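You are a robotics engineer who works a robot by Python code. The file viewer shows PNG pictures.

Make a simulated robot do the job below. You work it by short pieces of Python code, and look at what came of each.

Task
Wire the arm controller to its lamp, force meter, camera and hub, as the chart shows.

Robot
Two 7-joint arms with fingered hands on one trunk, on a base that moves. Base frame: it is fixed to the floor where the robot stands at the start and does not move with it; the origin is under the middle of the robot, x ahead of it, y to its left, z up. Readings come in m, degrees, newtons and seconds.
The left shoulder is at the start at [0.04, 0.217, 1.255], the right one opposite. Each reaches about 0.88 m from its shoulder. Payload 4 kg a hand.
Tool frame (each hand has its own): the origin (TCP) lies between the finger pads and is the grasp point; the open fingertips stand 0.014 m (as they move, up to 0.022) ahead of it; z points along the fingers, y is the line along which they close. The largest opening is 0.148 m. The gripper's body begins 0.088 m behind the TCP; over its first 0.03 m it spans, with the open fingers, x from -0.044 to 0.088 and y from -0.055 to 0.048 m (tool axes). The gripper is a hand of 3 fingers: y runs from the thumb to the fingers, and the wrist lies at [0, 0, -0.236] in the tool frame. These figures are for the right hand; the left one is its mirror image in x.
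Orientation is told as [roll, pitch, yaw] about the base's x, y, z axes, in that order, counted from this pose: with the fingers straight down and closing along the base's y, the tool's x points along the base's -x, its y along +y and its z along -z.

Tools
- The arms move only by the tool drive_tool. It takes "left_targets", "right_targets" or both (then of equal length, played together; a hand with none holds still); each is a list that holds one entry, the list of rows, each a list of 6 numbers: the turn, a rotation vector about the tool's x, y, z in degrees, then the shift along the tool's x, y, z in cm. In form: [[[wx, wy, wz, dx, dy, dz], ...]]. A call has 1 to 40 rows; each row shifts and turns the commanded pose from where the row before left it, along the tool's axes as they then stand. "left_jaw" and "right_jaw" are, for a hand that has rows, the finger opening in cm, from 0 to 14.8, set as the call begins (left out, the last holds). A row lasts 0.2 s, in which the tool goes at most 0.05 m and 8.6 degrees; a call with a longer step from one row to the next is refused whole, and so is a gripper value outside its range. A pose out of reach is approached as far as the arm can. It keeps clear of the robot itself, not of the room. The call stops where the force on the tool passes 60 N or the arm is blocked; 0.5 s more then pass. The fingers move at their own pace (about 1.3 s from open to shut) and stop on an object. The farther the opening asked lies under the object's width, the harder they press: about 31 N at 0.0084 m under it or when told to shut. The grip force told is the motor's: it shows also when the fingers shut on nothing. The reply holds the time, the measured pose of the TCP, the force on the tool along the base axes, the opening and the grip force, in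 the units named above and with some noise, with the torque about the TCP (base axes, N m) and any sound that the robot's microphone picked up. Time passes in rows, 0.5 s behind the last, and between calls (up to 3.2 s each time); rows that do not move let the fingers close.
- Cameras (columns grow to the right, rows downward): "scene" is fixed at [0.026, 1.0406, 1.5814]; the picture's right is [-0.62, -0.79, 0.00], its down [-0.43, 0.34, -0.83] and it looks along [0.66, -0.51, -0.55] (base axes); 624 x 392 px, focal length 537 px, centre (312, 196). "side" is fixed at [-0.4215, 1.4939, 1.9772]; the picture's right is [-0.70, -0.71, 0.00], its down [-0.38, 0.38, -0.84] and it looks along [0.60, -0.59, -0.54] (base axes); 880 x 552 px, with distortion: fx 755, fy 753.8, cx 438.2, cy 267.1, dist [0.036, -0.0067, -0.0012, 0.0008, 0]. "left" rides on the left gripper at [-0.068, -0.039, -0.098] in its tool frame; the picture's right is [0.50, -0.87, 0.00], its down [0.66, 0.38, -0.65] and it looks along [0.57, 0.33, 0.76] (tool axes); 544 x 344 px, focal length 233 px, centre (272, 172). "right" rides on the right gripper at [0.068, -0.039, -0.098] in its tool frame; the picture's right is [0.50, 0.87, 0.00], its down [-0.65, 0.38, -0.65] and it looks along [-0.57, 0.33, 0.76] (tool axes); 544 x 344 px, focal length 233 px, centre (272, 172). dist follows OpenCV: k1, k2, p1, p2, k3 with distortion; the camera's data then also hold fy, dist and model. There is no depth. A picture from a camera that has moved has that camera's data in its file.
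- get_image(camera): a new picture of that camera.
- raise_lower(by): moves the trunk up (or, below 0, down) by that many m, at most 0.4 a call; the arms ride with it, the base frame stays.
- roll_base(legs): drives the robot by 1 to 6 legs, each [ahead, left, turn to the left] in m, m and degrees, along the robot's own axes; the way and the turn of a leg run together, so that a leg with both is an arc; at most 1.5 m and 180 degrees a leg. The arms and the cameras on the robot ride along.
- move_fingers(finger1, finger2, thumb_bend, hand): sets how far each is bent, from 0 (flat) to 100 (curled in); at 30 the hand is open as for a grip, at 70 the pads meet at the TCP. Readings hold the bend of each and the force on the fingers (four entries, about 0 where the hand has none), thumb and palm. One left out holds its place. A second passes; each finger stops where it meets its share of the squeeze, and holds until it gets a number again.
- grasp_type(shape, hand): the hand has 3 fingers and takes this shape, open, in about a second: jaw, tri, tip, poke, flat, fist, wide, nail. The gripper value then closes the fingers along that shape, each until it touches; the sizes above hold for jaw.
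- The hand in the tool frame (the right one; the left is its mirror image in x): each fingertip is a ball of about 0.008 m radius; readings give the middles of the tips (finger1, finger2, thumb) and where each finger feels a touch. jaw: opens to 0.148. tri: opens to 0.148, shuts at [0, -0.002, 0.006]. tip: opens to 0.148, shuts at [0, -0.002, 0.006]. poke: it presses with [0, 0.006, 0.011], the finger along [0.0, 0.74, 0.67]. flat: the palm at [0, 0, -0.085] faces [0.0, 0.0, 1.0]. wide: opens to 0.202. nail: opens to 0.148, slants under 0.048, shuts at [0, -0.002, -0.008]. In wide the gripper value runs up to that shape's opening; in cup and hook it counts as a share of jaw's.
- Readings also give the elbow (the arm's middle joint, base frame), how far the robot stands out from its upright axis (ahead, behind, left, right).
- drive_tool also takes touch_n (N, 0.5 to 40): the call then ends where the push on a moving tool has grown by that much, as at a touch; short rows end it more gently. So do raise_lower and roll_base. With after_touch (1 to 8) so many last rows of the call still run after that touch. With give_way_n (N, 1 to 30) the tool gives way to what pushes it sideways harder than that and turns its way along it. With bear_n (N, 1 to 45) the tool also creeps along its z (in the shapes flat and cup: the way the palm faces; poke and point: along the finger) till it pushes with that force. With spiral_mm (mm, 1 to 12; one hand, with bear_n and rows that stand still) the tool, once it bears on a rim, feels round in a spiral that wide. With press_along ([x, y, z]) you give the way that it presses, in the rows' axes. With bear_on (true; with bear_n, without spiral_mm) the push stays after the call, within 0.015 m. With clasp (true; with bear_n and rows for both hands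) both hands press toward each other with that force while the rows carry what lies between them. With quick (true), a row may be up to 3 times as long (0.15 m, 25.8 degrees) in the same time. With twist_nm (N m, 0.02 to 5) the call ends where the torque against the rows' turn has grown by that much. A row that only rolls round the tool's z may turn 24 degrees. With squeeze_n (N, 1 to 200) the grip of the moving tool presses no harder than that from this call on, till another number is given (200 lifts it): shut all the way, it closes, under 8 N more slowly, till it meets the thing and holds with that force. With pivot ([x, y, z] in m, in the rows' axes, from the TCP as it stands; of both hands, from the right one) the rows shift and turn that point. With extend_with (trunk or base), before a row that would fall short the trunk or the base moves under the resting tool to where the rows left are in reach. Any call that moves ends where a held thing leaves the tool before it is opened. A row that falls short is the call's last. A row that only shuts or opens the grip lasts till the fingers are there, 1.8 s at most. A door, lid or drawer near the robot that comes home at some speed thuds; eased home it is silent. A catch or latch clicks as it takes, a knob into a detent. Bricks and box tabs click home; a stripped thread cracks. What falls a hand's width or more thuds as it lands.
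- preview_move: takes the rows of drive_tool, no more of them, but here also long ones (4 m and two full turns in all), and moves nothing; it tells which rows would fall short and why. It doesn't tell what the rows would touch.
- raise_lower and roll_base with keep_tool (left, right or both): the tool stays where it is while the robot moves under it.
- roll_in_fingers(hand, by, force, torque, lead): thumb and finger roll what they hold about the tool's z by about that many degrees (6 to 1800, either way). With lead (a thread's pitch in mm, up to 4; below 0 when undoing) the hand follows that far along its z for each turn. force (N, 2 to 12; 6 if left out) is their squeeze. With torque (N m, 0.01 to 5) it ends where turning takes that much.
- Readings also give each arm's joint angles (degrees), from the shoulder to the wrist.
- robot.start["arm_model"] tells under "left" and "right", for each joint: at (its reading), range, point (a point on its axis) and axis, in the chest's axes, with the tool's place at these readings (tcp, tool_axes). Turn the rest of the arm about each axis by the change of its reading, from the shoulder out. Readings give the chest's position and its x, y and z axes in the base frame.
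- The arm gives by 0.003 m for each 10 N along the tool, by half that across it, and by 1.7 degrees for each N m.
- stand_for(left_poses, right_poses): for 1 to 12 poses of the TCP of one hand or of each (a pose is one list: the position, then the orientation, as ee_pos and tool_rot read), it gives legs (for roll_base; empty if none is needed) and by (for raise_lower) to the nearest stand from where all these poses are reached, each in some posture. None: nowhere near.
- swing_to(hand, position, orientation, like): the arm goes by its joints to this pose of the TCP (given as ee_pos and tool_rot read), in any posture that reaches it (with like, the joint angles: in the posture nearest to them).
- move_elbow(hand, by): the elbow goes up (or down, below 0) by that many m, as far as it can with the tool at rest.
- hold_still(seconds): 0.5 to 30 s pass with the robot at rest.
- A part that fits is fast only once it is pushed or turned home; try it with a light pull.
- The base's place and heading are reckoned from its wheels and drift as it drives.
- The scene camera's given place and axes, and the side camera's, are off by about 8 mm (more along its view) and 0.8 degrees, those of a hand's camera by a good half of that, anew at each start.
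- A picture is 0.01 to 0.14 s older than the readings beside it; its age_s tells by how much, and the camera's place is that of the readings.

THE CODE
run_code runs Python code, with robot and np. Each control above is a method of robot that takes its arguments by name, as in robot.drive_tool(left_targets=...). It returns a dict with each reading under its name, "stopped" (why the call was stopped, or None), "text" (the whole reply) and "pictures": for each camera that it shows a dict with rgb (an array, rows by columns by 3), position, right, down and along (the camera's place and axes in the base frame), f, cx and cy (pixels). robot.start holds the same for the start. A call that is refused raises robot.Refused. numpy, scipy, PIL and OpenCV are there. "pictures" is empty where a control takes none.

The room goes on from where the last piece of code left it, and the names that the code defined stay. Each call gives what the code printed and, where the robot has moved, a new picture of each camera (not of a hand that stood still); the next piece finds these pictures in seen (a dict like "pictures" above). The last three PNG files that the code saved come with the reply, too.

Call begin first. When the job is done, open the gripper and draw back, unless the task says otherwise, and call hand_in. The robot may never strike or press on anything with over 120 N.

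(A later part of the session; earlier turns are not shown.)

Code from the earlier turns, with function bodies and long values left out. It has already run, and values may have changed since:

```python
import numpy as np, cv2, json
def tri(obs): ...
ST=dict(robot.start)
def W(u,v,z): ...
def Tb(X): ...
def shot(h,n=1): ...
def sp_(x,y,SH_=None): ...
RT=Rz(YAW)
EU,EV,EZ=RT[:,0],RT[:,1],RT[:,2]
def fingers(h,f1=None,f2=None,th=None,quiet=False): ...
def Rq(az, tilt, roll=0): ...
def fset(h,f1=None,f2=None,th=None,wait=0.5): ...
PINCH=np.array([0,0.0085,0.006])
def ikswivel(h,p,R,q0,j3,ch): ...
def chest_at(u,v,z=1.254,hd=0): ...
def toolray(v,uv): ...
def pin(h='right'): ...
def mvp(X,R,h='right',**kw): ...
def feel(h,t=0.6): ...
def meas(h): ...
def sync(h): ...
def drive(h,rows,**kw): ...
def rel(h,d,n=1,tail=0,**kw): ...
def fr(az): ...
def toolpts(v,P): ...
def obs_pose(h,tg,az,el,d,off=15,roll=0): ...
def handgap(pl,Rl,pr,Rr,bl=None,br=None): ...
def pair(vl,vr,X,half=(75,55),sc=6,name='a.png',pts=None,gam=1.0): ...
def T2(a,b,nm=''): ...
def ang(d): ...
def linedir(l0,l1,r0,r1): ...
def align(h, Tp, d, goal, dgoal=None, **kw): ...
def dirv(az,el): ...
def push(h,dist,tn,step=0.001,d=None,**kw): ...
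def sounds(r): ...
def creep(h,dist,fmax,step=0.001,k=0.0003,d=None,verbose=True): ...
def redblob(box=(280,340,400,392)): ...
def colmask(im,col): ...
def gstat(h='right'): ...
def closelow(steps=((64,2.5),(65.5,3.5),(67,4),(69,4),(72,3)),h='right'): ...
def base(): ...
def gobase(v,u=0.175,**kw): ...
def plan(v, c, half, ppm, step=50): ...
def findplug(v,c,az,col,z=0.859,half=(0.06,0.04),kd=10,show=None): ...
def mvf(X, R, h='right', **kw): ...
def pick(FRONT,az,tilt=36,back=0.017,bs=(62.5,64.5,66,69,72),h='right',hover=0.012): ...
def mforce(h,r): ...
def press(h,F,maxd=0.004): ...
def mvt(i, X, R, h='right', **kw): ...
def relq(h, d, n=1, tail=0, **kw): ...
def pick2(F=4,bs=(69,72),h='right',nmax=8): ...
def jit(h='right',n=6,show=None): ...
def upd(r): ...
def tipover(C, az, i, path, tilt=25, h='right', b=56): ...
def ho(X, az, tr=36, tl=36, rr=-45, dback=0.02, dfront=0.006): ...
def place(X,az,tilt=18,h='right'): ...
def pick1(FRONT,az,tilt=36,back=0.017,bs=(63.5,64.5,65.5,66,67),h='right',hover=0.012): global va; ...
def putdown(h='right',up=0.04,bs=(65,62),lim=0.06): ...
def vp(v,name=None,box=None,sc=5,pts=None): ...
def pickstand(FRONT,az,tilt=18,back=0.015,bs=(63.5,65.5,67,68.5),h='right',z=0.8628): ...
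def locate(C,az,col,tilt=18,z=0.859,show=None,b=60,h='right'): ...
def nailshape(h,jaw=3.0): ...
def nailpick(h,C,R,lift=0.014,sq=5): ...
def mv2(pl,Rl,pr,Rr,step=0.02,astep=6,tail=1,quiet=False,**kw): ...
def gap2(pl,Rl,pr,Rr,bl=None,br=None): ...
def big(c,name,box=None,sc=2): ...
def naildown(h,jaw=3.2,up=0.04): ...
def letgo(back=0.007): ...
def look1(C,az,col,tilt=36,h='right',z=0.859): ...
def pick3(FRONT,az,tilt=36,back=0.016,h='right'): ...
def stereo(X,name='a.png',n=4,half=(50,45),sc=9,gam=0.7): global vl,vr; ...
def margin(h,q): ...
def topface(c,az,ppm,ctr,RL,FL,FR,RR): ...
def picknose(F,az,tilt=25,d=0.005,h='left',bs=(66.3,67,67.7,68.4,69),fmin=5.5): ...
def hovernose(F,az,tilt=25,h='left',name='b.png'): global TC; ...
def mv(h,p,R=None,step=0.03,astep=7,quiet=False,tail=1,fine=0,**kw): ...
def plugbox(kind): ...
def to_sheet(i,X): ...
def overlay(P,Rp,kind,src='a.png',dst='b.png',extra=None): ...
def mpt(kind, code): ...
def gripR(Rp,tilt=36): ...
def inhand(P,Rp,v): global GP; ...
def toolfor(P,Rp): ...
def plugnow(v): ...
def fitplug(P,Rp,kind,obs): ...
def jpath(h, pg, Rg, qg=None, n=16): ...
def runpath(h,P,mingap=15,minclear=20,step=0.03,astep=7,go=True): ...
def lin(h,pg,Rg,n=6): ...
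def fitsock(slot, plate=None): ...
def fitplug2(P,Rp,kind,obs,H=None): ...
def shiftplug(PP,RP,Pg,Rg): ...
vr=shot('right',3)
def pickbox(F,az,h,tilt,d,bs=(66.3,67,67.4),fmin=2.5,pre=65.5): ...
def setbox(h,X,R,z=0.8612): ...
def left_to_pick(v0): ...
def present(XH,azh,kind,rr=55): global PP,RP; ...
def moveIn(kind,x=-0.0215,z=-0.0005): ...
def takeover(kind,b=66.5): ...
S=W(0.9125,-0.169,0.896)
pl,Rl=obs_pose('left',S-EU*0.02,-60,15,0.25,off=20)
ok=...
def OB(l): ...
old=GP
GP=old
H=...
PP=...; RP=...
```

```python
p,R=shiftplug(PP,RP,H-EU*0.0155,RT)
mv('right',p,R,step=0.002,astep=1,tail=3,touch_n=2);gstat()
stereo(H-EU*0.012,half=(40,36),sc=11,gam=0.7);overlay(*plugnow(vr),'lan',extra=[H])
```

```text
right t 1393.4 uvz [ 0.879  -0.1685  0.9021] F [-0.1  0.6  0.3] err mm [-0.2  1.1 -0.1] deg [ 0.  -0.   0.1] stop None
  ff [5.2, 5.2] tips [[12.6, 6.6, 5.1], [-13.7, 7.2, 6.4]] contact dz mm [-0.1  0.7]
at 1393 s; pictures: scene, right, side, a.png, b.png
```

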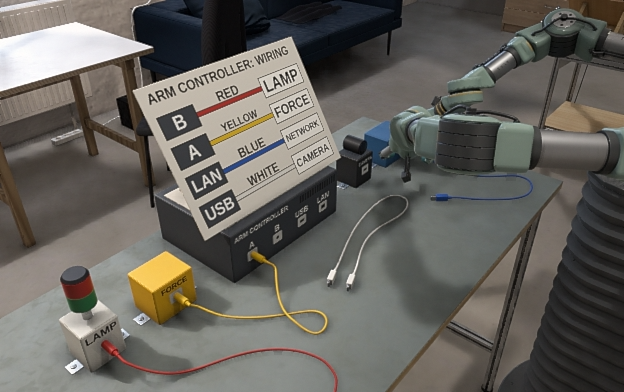

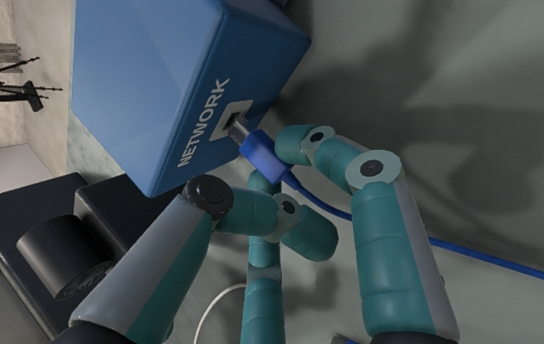

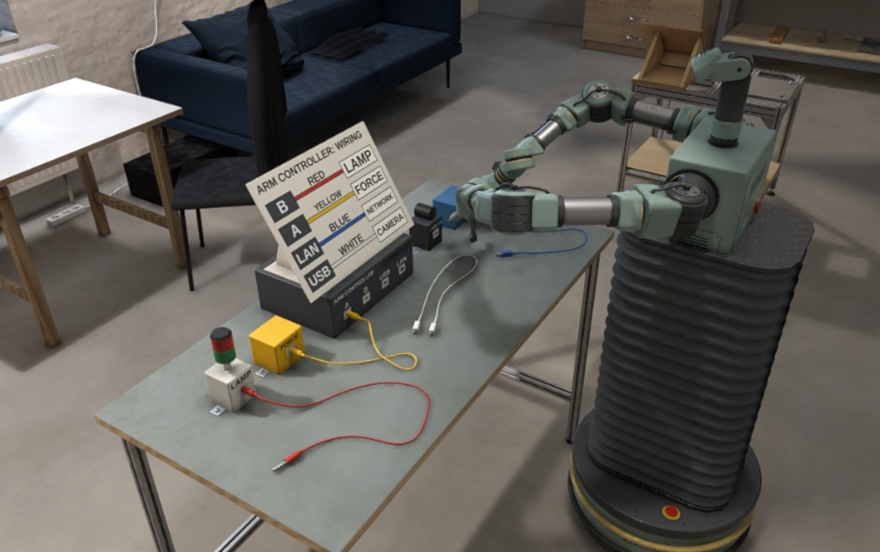

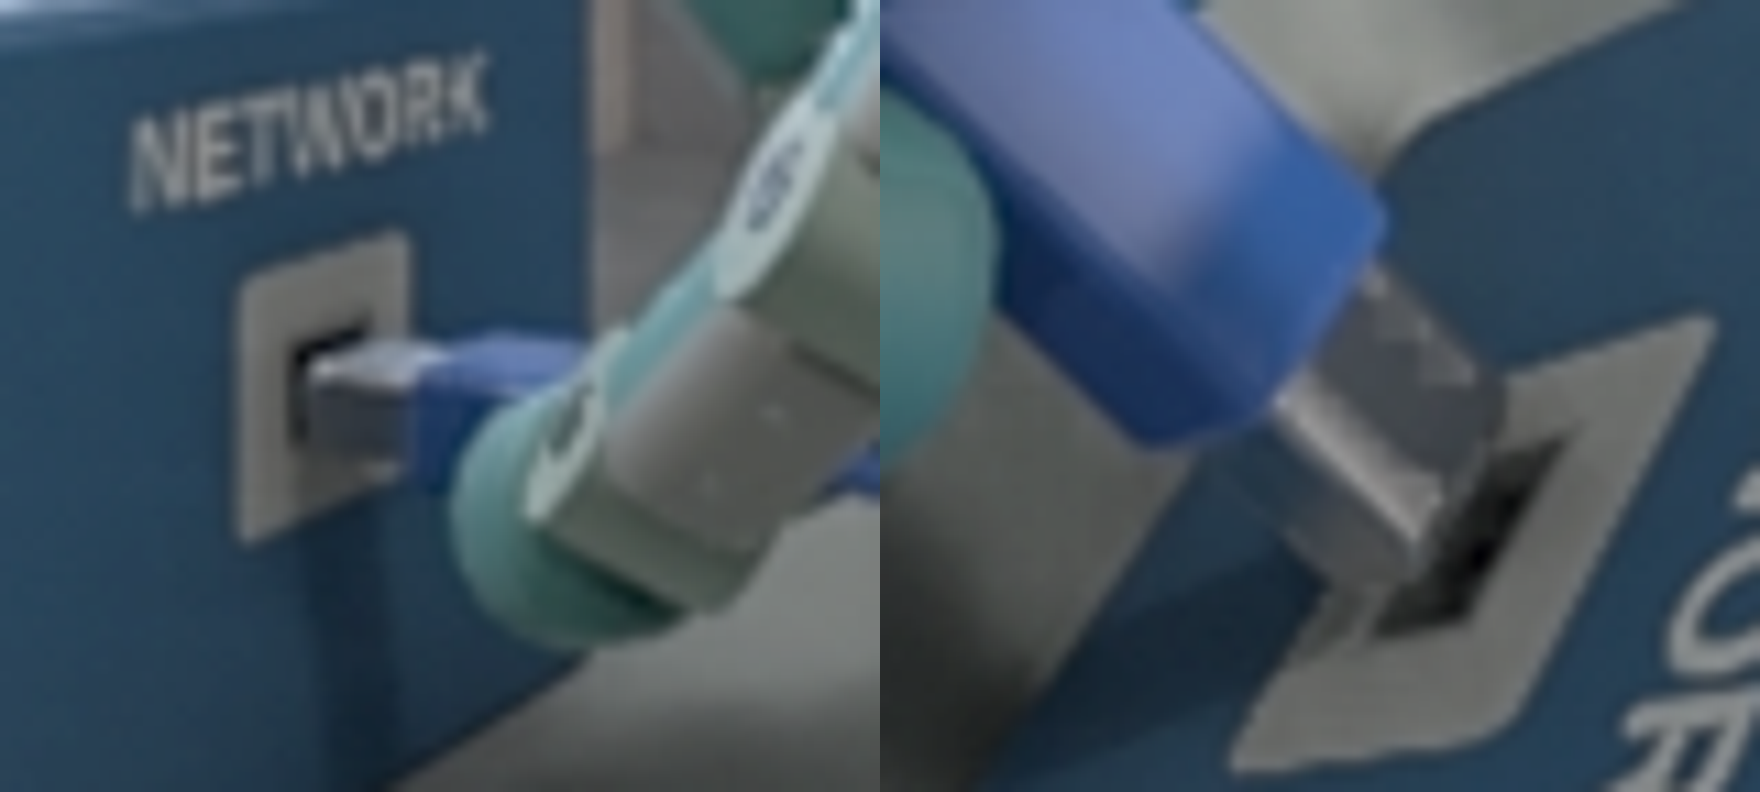

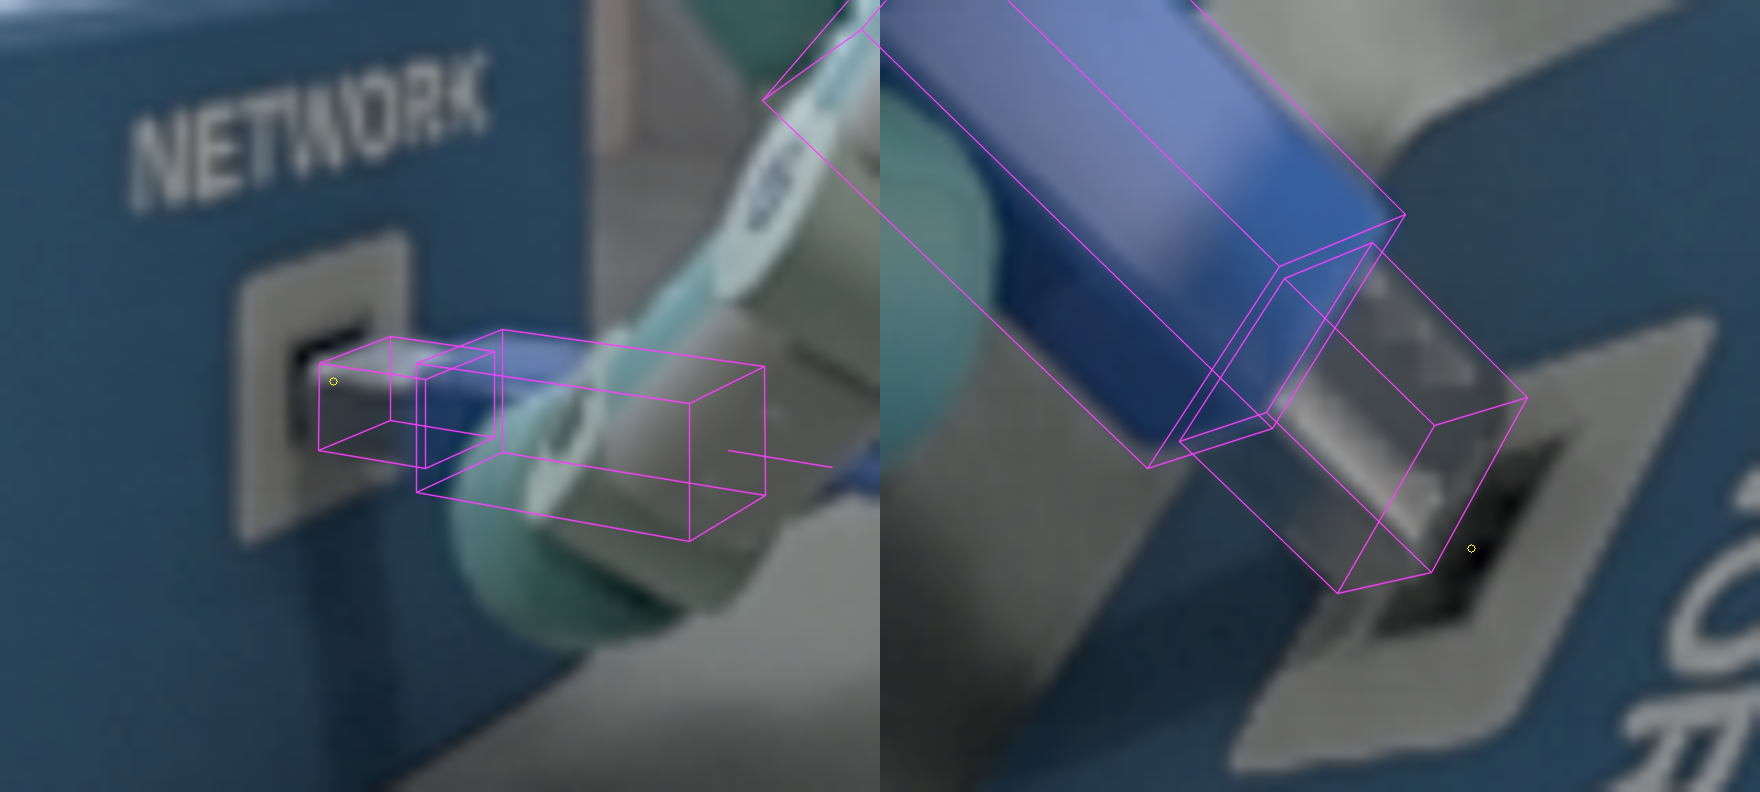

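```python
def plateH(pl_,dz=0.01215):
    Q=np.array([tri([sp_(*a),sp_(*b)])[0] for a,b in pl_]);print('corners',Tb(Q[0]),Tb(Q[1]),'w %.1f'%(np.linalg.norm(Q[0]-Q[1])*1000),'epi',[np.round(tri([sp_(*a),sp_(*b)])[1],2) for a,b in pl_])
    return Q[:2].mean(0)-[0,0,dz]
H1=plateH([((238,280),(1722,310)),((410,225),(1505,738))])
Hs=np.mean([tri([sp_(*a),sp_(*b)])[0] for a,b in [((290,343),(1575,432)),((372,314),(1468,622))]],0)-[0,0,0.0047]
print(Tb(H1),Tb(Hs))
H=(H1+Hs)/2
PP,RP=fitplug2(*plugnow(vr),'lan',OB([('f++',(416,372)),('f+-',(416,490)),('f-+',(497,333)),('t++',(325,372)),('t+-',(325,455)),
 ('f-+',(1258,410)),('f--',(1145,450)),('f++',(1388,213)),('t-+',(1418,545)),('t++',(1505,385))]),H)
overlay(PP,RP,'lan',extra=[H]);print(Tb(H))
```

```text
corners [ 0.9124 -0.1553  0.907 ] [ 0.9119 -0.1833  0.9075] w 28.0 epi [array([-0.59, -0.53, -0.43, -0.02]), array([-0.46, -0.36, -0.26, -0.02])]
[ 0.9122 -0.1693  0.8951] [ 0.9117 -0.1691  0.8955]
epi mm 0.4 scale 1.012 res px [-0.2 -0.1 -0.2  0.4  0.2  0.2  0.1 -0.2  0.1 -0.4  0.6  0.1  0.1  0.6  0.5 -0.3 -0.8 -0.1 -0.3 -0.4]
plug roll,pitch,yaw [-1.2 -0.7 -0.8] tip-slot mm [-2.9  1.  -0.6]
[ 0.9119 -0.1692  0.8953]
at 1393 s; pictures: b.png
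```

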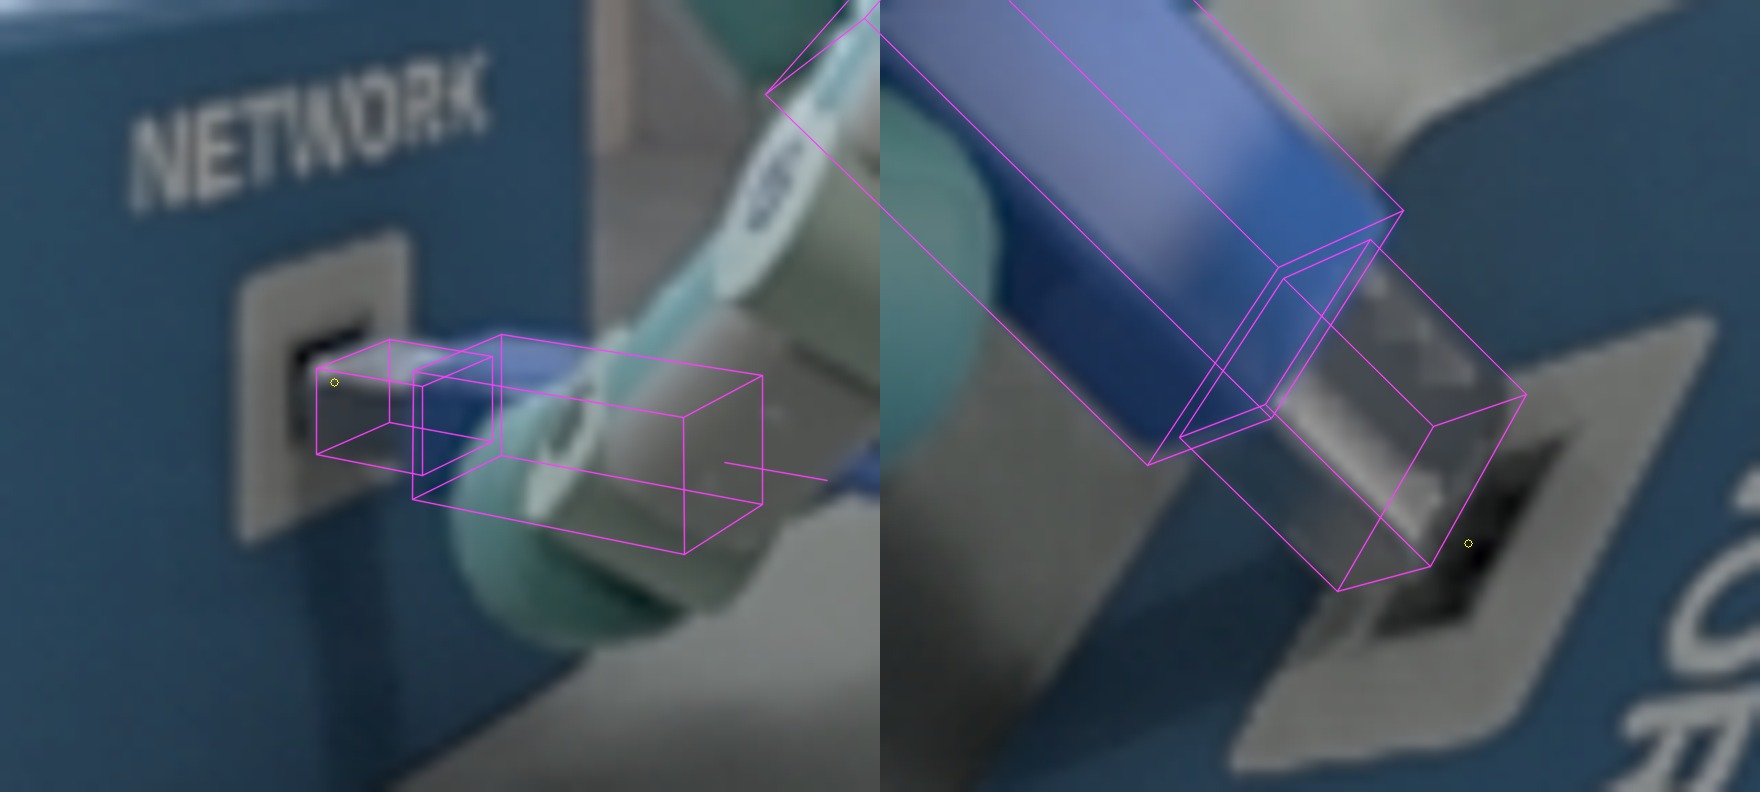

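```python
inhand(PP,RP,vr)
r=rel('right',W(0.0005,-0.001,0.0006),2,tail=3)
v=shot('right',1);P_,R_=plugnow(v);print('tip-slot',(Tb(P_+R_[:,0]*0.012-H)*1000).round(1))
log=creep('right',0.012,6.0,k=0.0002)
stereo(H-EU*0.012,half=(40,36),sc=11,gam=0.7);overlay(*plugnow(vr),'lan',extra=[H])
P_,R_=plugnow(vr);print('tip-slot',(Tb(P_+R_[:,0]*0.012-H)*1000).round(1))
```

```text
plug in nominal grip frame: pinch at mm [-21.7  -1.4  -2.1] turn deg [-1.4 -2.7 -2.1]
tip-slot [-0.7 -0.2  0.5]
1.0 [0.  0.3 0.1] [5.2, 5.3] [-0.6  6.9  5.8]  
2.0 [ 0.2 -0.2 -0.2] [5.2, 5.1] [-0.6  6.9  5.8]  
3.0 [-1.1 -0.4 -0.3] [5.1, 5.1] [-0.6  6.9  5.8]  
4.0 [-1.3 -0.2 -0. ] [5.3, 5.1] [-0.6  6.9  5.8]  
5.0 [-2.3 -0.2 -0.1] [5.3, 5.2] [-0.6  6.9  5.8]  
6.0 [-2.4  0.2 -0.2] [5.3, 5.4] [-0.8  7.4  5.8]  
7.0 [-3.5 -0.1 -0.2] [5.6, 5.4] [-0.8  8.   5.3]  
8.0 [-3.7 -0.3 -0.1] [5.7, 5.5] [-0.8  8.   5.3]  
9.0 [-4.3 -0.   0.1] [5.7, 5.5] [-0.8  8.   5.3]  
10.0 [-5.1 -0.1  0.2] [5.8, 5.5] [-1.3  9.2  6. ]  
11.0 [-4.7 -0.4 -0.2] [5.8, 5.4] [-1.3  9.2  6. ]  
12.0 [-5.4 -0.9  0.2] [6.0, 5.5] [-1.3  9.2  6. ]  
tip-slot [9.1 0.9 0.3]
at 1406 s; pictures: scene, right, side, a.png, b.png
```

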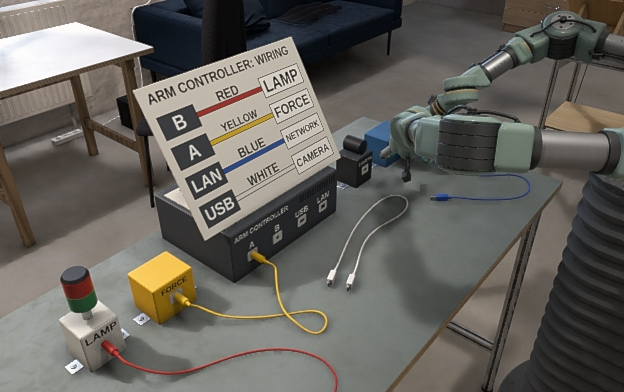

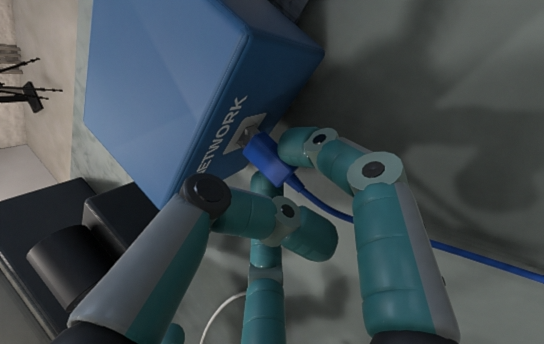

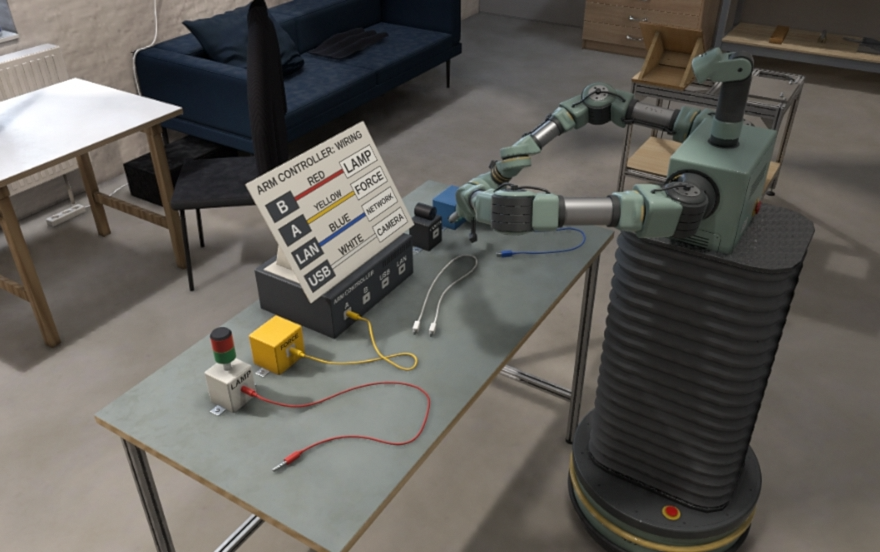

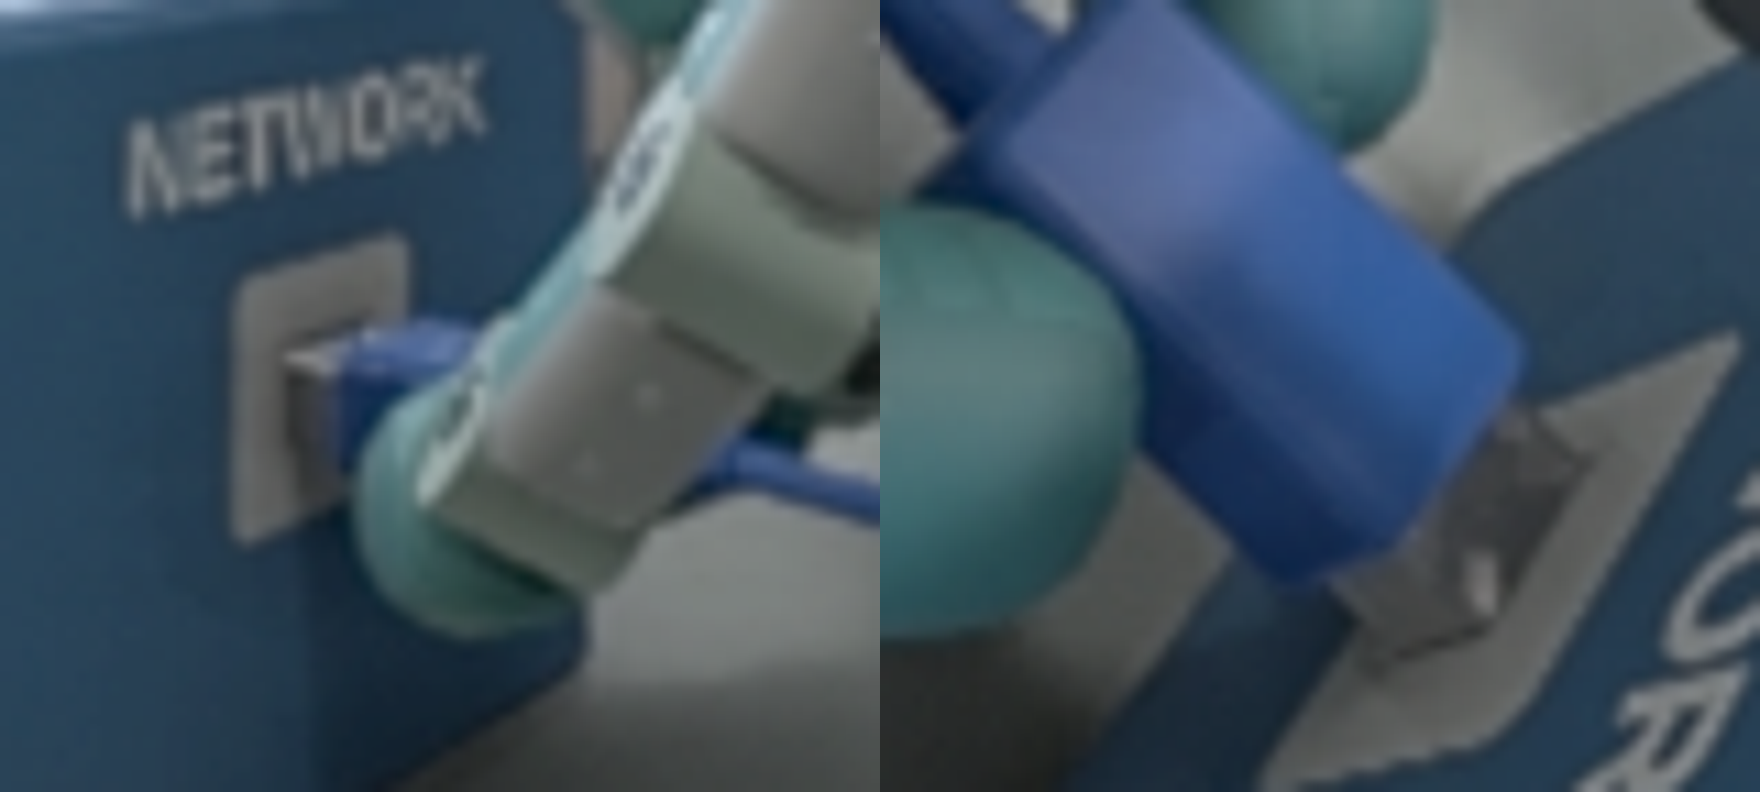

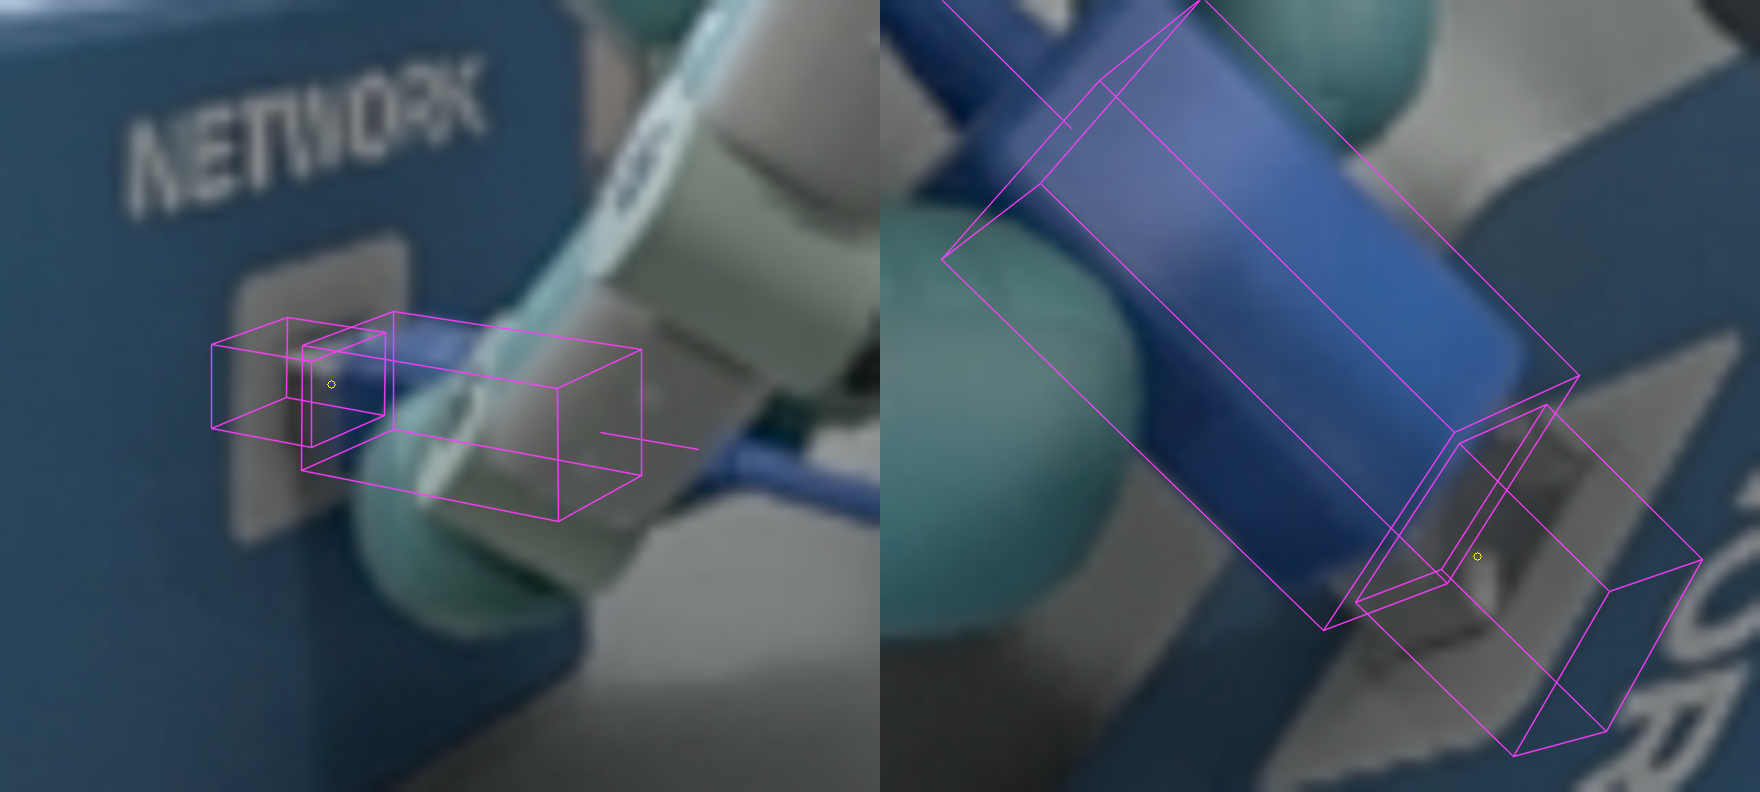

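```python
log=creep('right',0.010,9.0,k=0.0002)
stereo(H-EU*0.012,half=(40,36),sc=11,gam=0.7);overlay(H,RT,'lan',extra=[H])
P_,R_=plugnow(vr);print('tip-slot',(Tb(P_+R_[:,0]*0.012-H)*1000).round(1))
```

```text
1.0 [-5.1 -0.7  0.4] [6.0, 5.4] [-1.3  9.2  6. ]  
2.0 [-5.5 -0.2 -0. ] [5.7, 5.7] [-1.3  9.2  6. ]  
3.0 [-5.7 -0.1 -0.4] [5.8, 5.5] [-1.3  9.2  6. ]  
4.0 [-2.8 -0.2  0.2] [4.9, 4.4] [-0.1  8.   5.8]  
5.0 [-3.4 -0.1 -0.1] [4.8, 4.7] [-0.1  8.   5.8]  
6.0 [-4.7 -0.4  0.3] [5.6, 4.9] [-0.7  8.6  5.8]  
7.0 [-5.8 -0.2 -0. ] [5.7, 5.4] [-1.2  9.8  5.4]  
8.0 [-5.3 -0.3  0.3] [5.6, 5.5] [-1.2  9.8  5.4]  
9.0 [-5.4 -0.3  0. ] [5.7, 5.3] [-1.2  9.8  5.4]  
10.0 [-5.6 -0.1  0.8] [5.5, 5.4] [-1.2  9.8  5.4]  
tip-slot [18.9  0.8  0.4]
at 1416 s; pictures: scene, right, side, a.png, b.png
```

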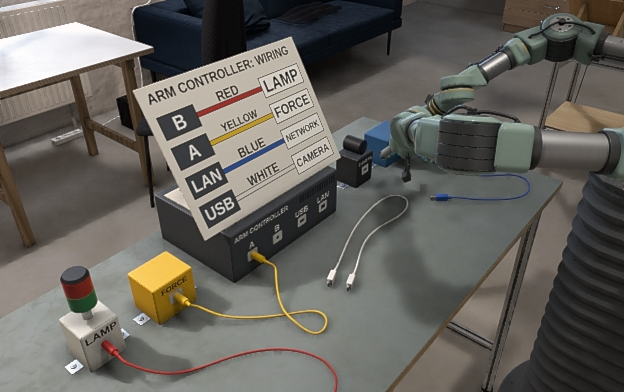

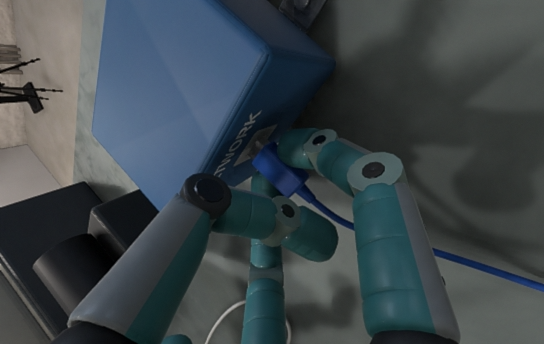

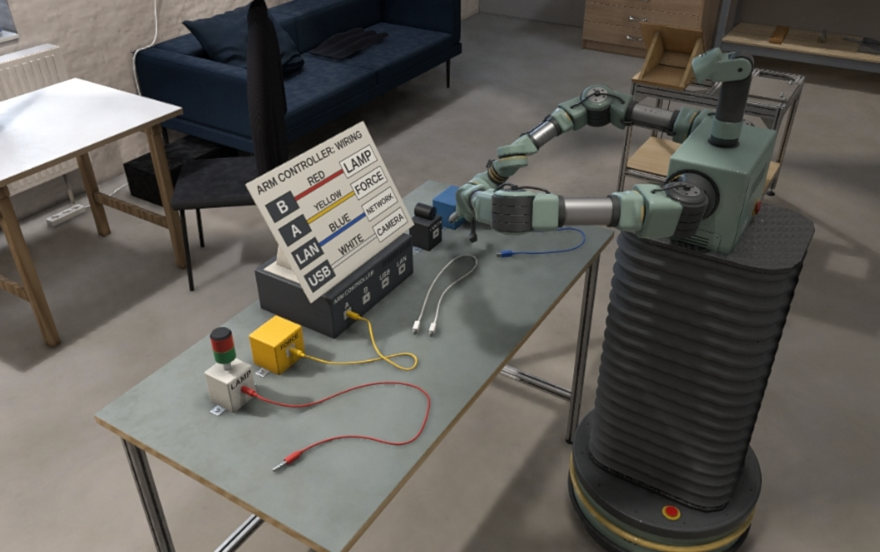

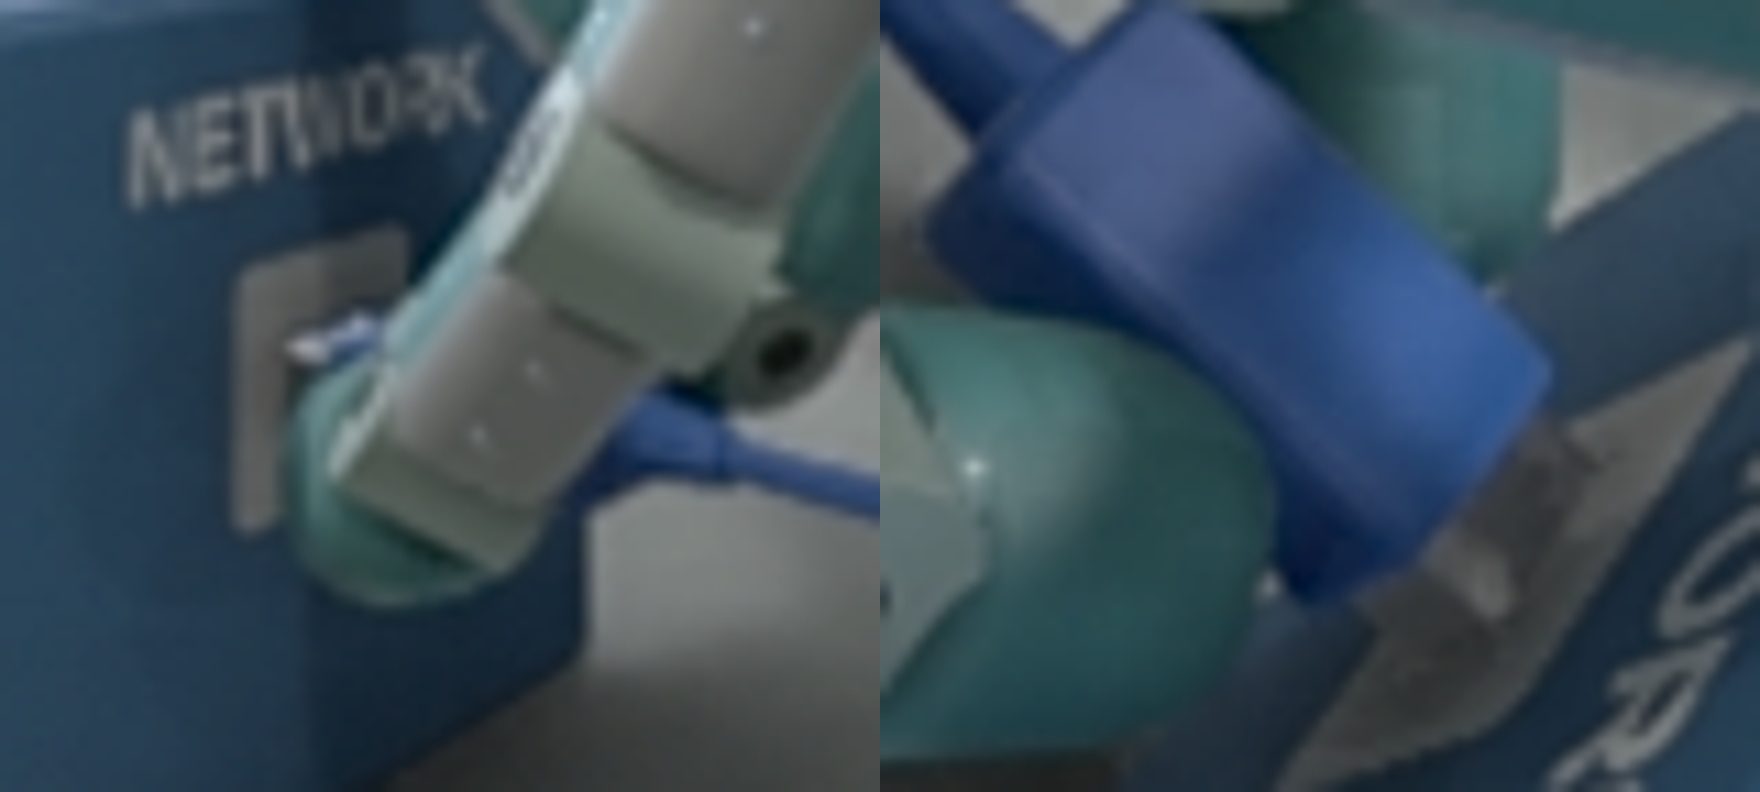

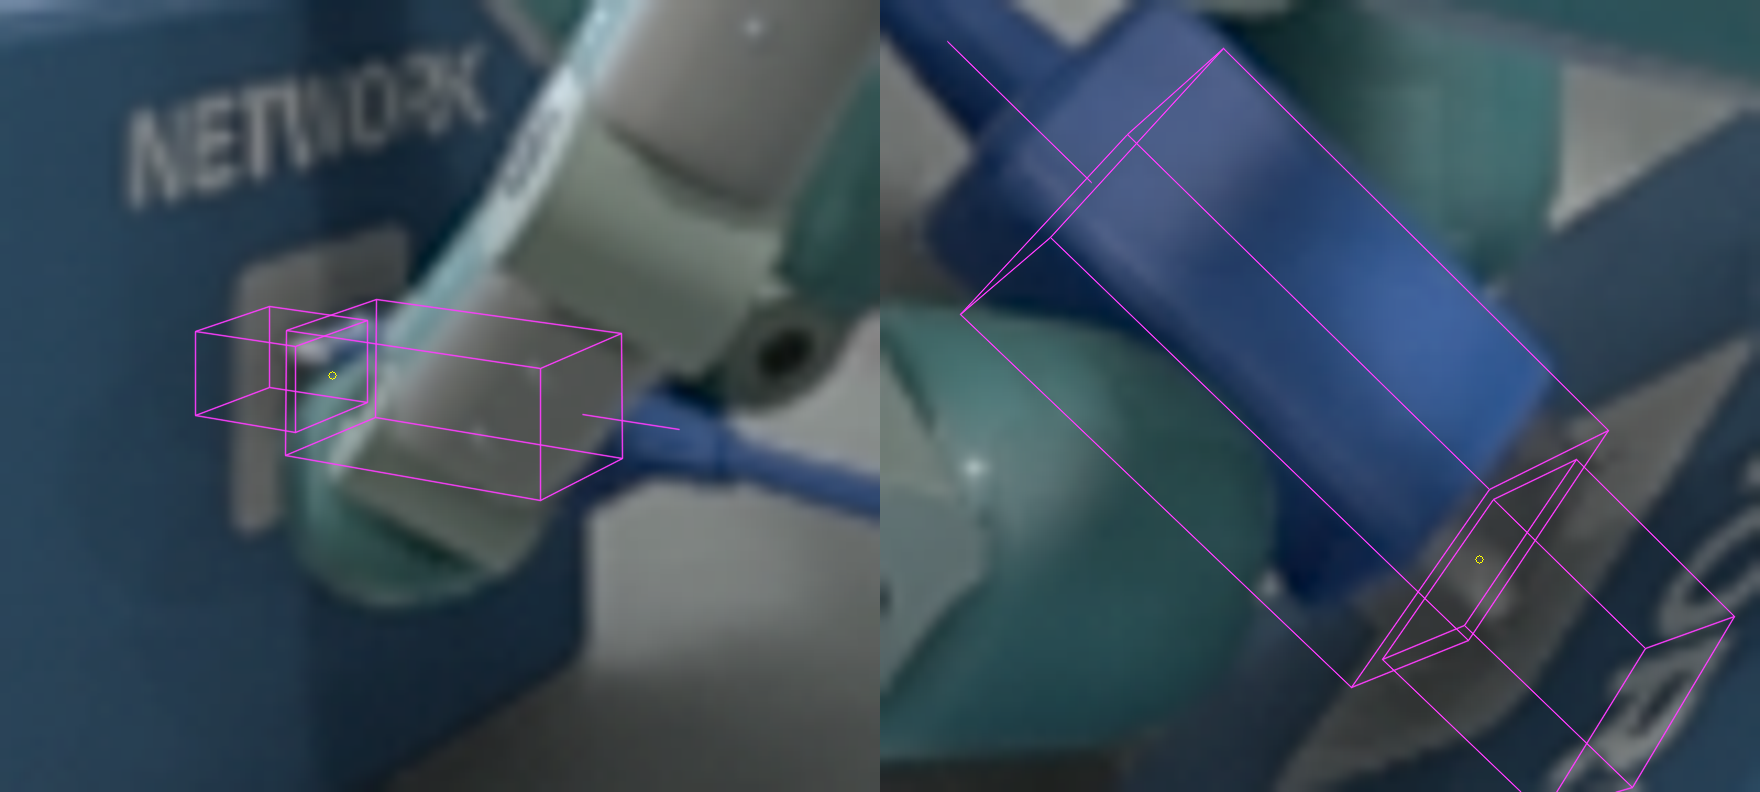

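```python
for i in range(7):
    r=rel('right',W(-0.001,0,0),1,tail=3);f=Tb(r['right_mean force']);print(i,f.round(1),ST['right_finger forces'][:2],(np.array(ST['right_fingertips'][:2]).mean(0)*1000).round(1),r['stopped'])
    if f[0]>-0.8: break
stereo(H-EU*0.012,half=(40,36),sc=11,gam=0.7);overlay(H-EU*0.0045,RT,'lan',extra=[H])
print(Tb(pin('right')[0]-H))
```

```text
0 [-4.8 -0.6  0.9] [5.5, 4.9] [-1.2  9.8  5.4] None
1 [-3.9 -0.6  0.1] [5.3, 4.5] [-1.1  8.5  6. ] None
2 [-2.2 -0.3  0.1] [4.8, 4.4] [-1.1  8.5  6. ] None
3 [-1.2 -0.5  0.2] [4.9, 4.2] [-0.5  7.9  6. ] None
4 [ 0. -0.  0.] [4.4, 4.7] [-0.9  6.4  5.7] None
[-0.0174 -0.0011 -0.0026]
at 1421 s; pictures: scene, side, a.png, b.png
```

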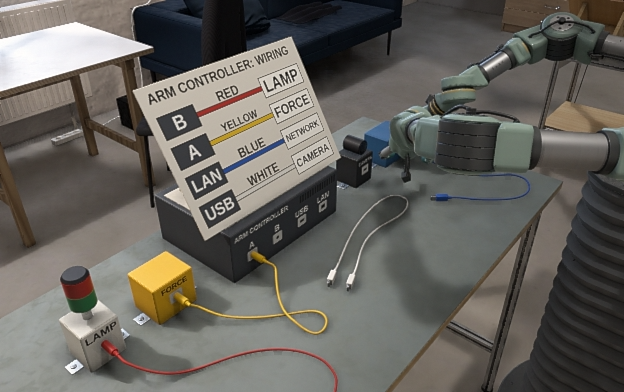

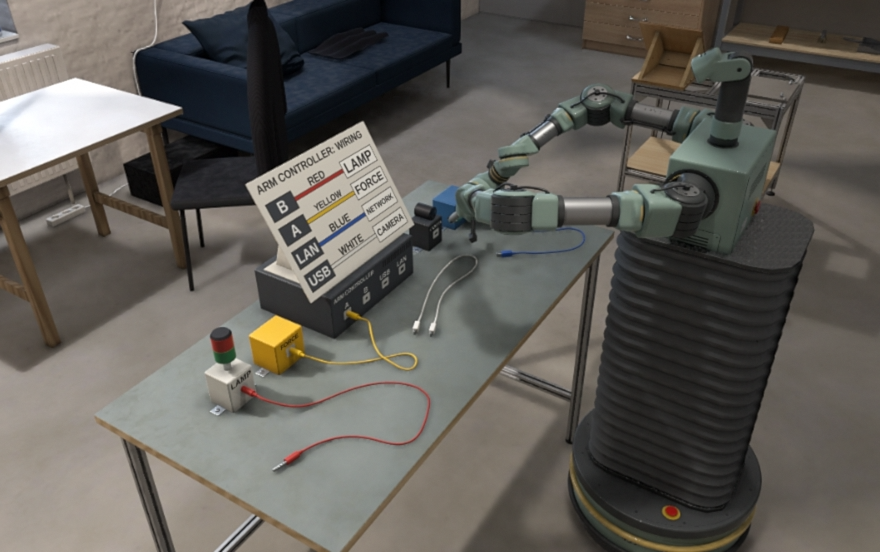

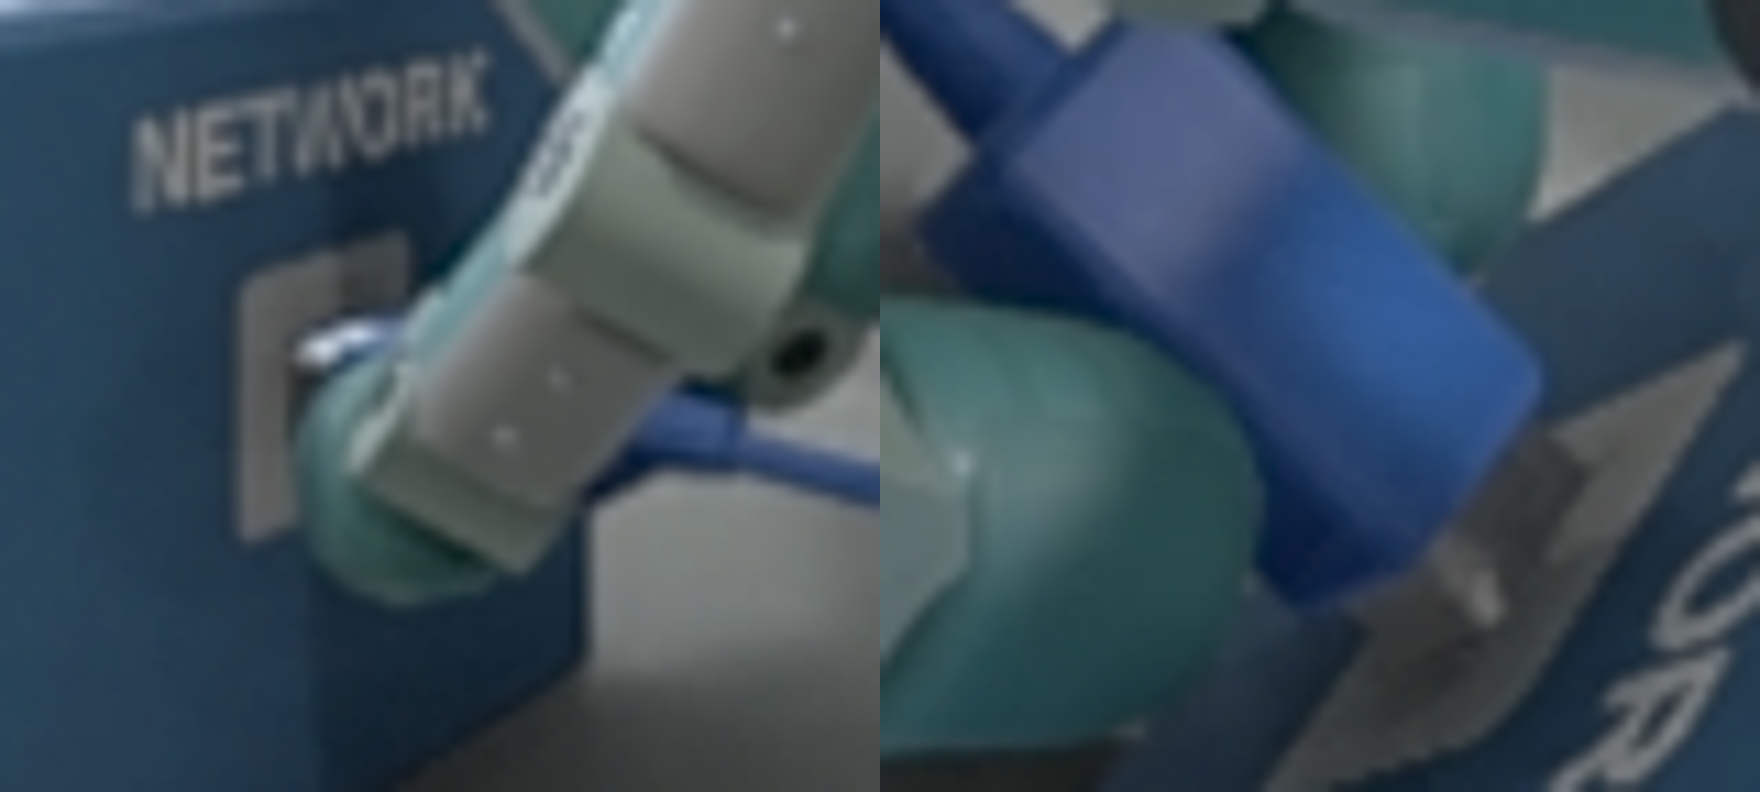

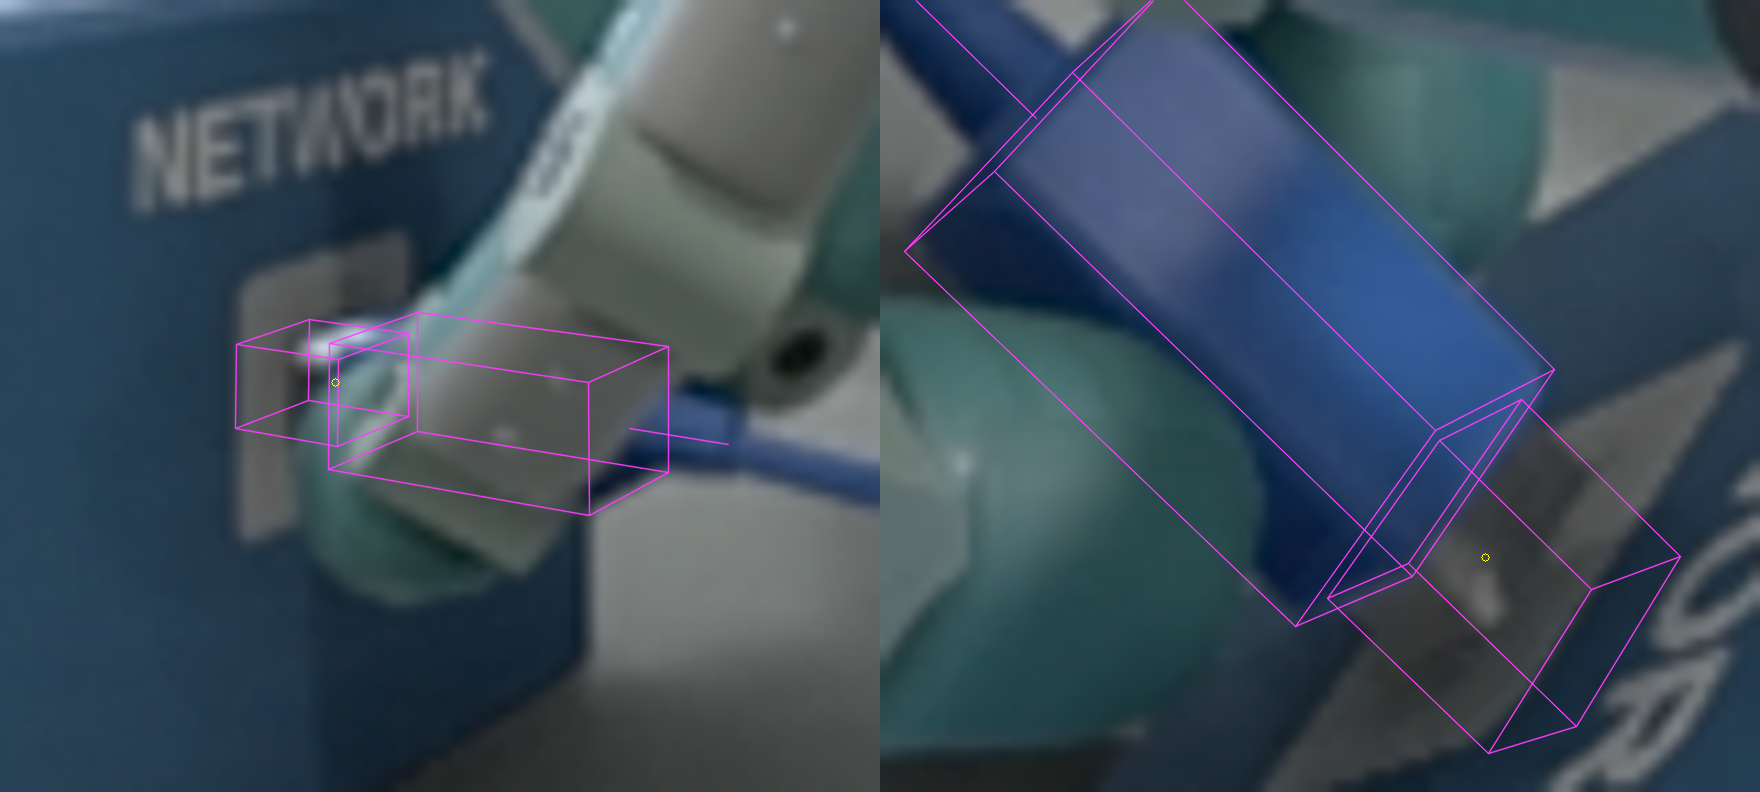

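```python
fingers('right',61,61,quiet=True);gstat()
v=shot('right',2);va=v
R=Rq(0,36);G=H-EU*0.0445-np.array([0,0,0.0015])
mv('right',G-R@PINCH,R,step=0.003,astep=1,tail=2,touch_n=2);gstat()
stereo(H-EU*0.022,half=(44,40),sc=10,gam=0.7);overlay(H-EU*0.0045,RT,'lan',extra=[H,pin('right')[0]])
```

```text
ff [0.0, 0.0] tips [[22.1, 13.3, 5.5], [-21.9, 11.8, 6.7]] 
right t 1424.2 uvz [ 0.8711 -0.1692  0.9053] F [-0.1  0.   0.1] err mm [0.3 0.  1.6] deg [0.1 0.2 0.5] stop None
  ff [0.0, 0.1] tips [[22.1, 12.0, 5.6], [-21.9, 11.8, 6.7]]
at 1424 s; pictures: scene, right, side, a.png, b.png
```

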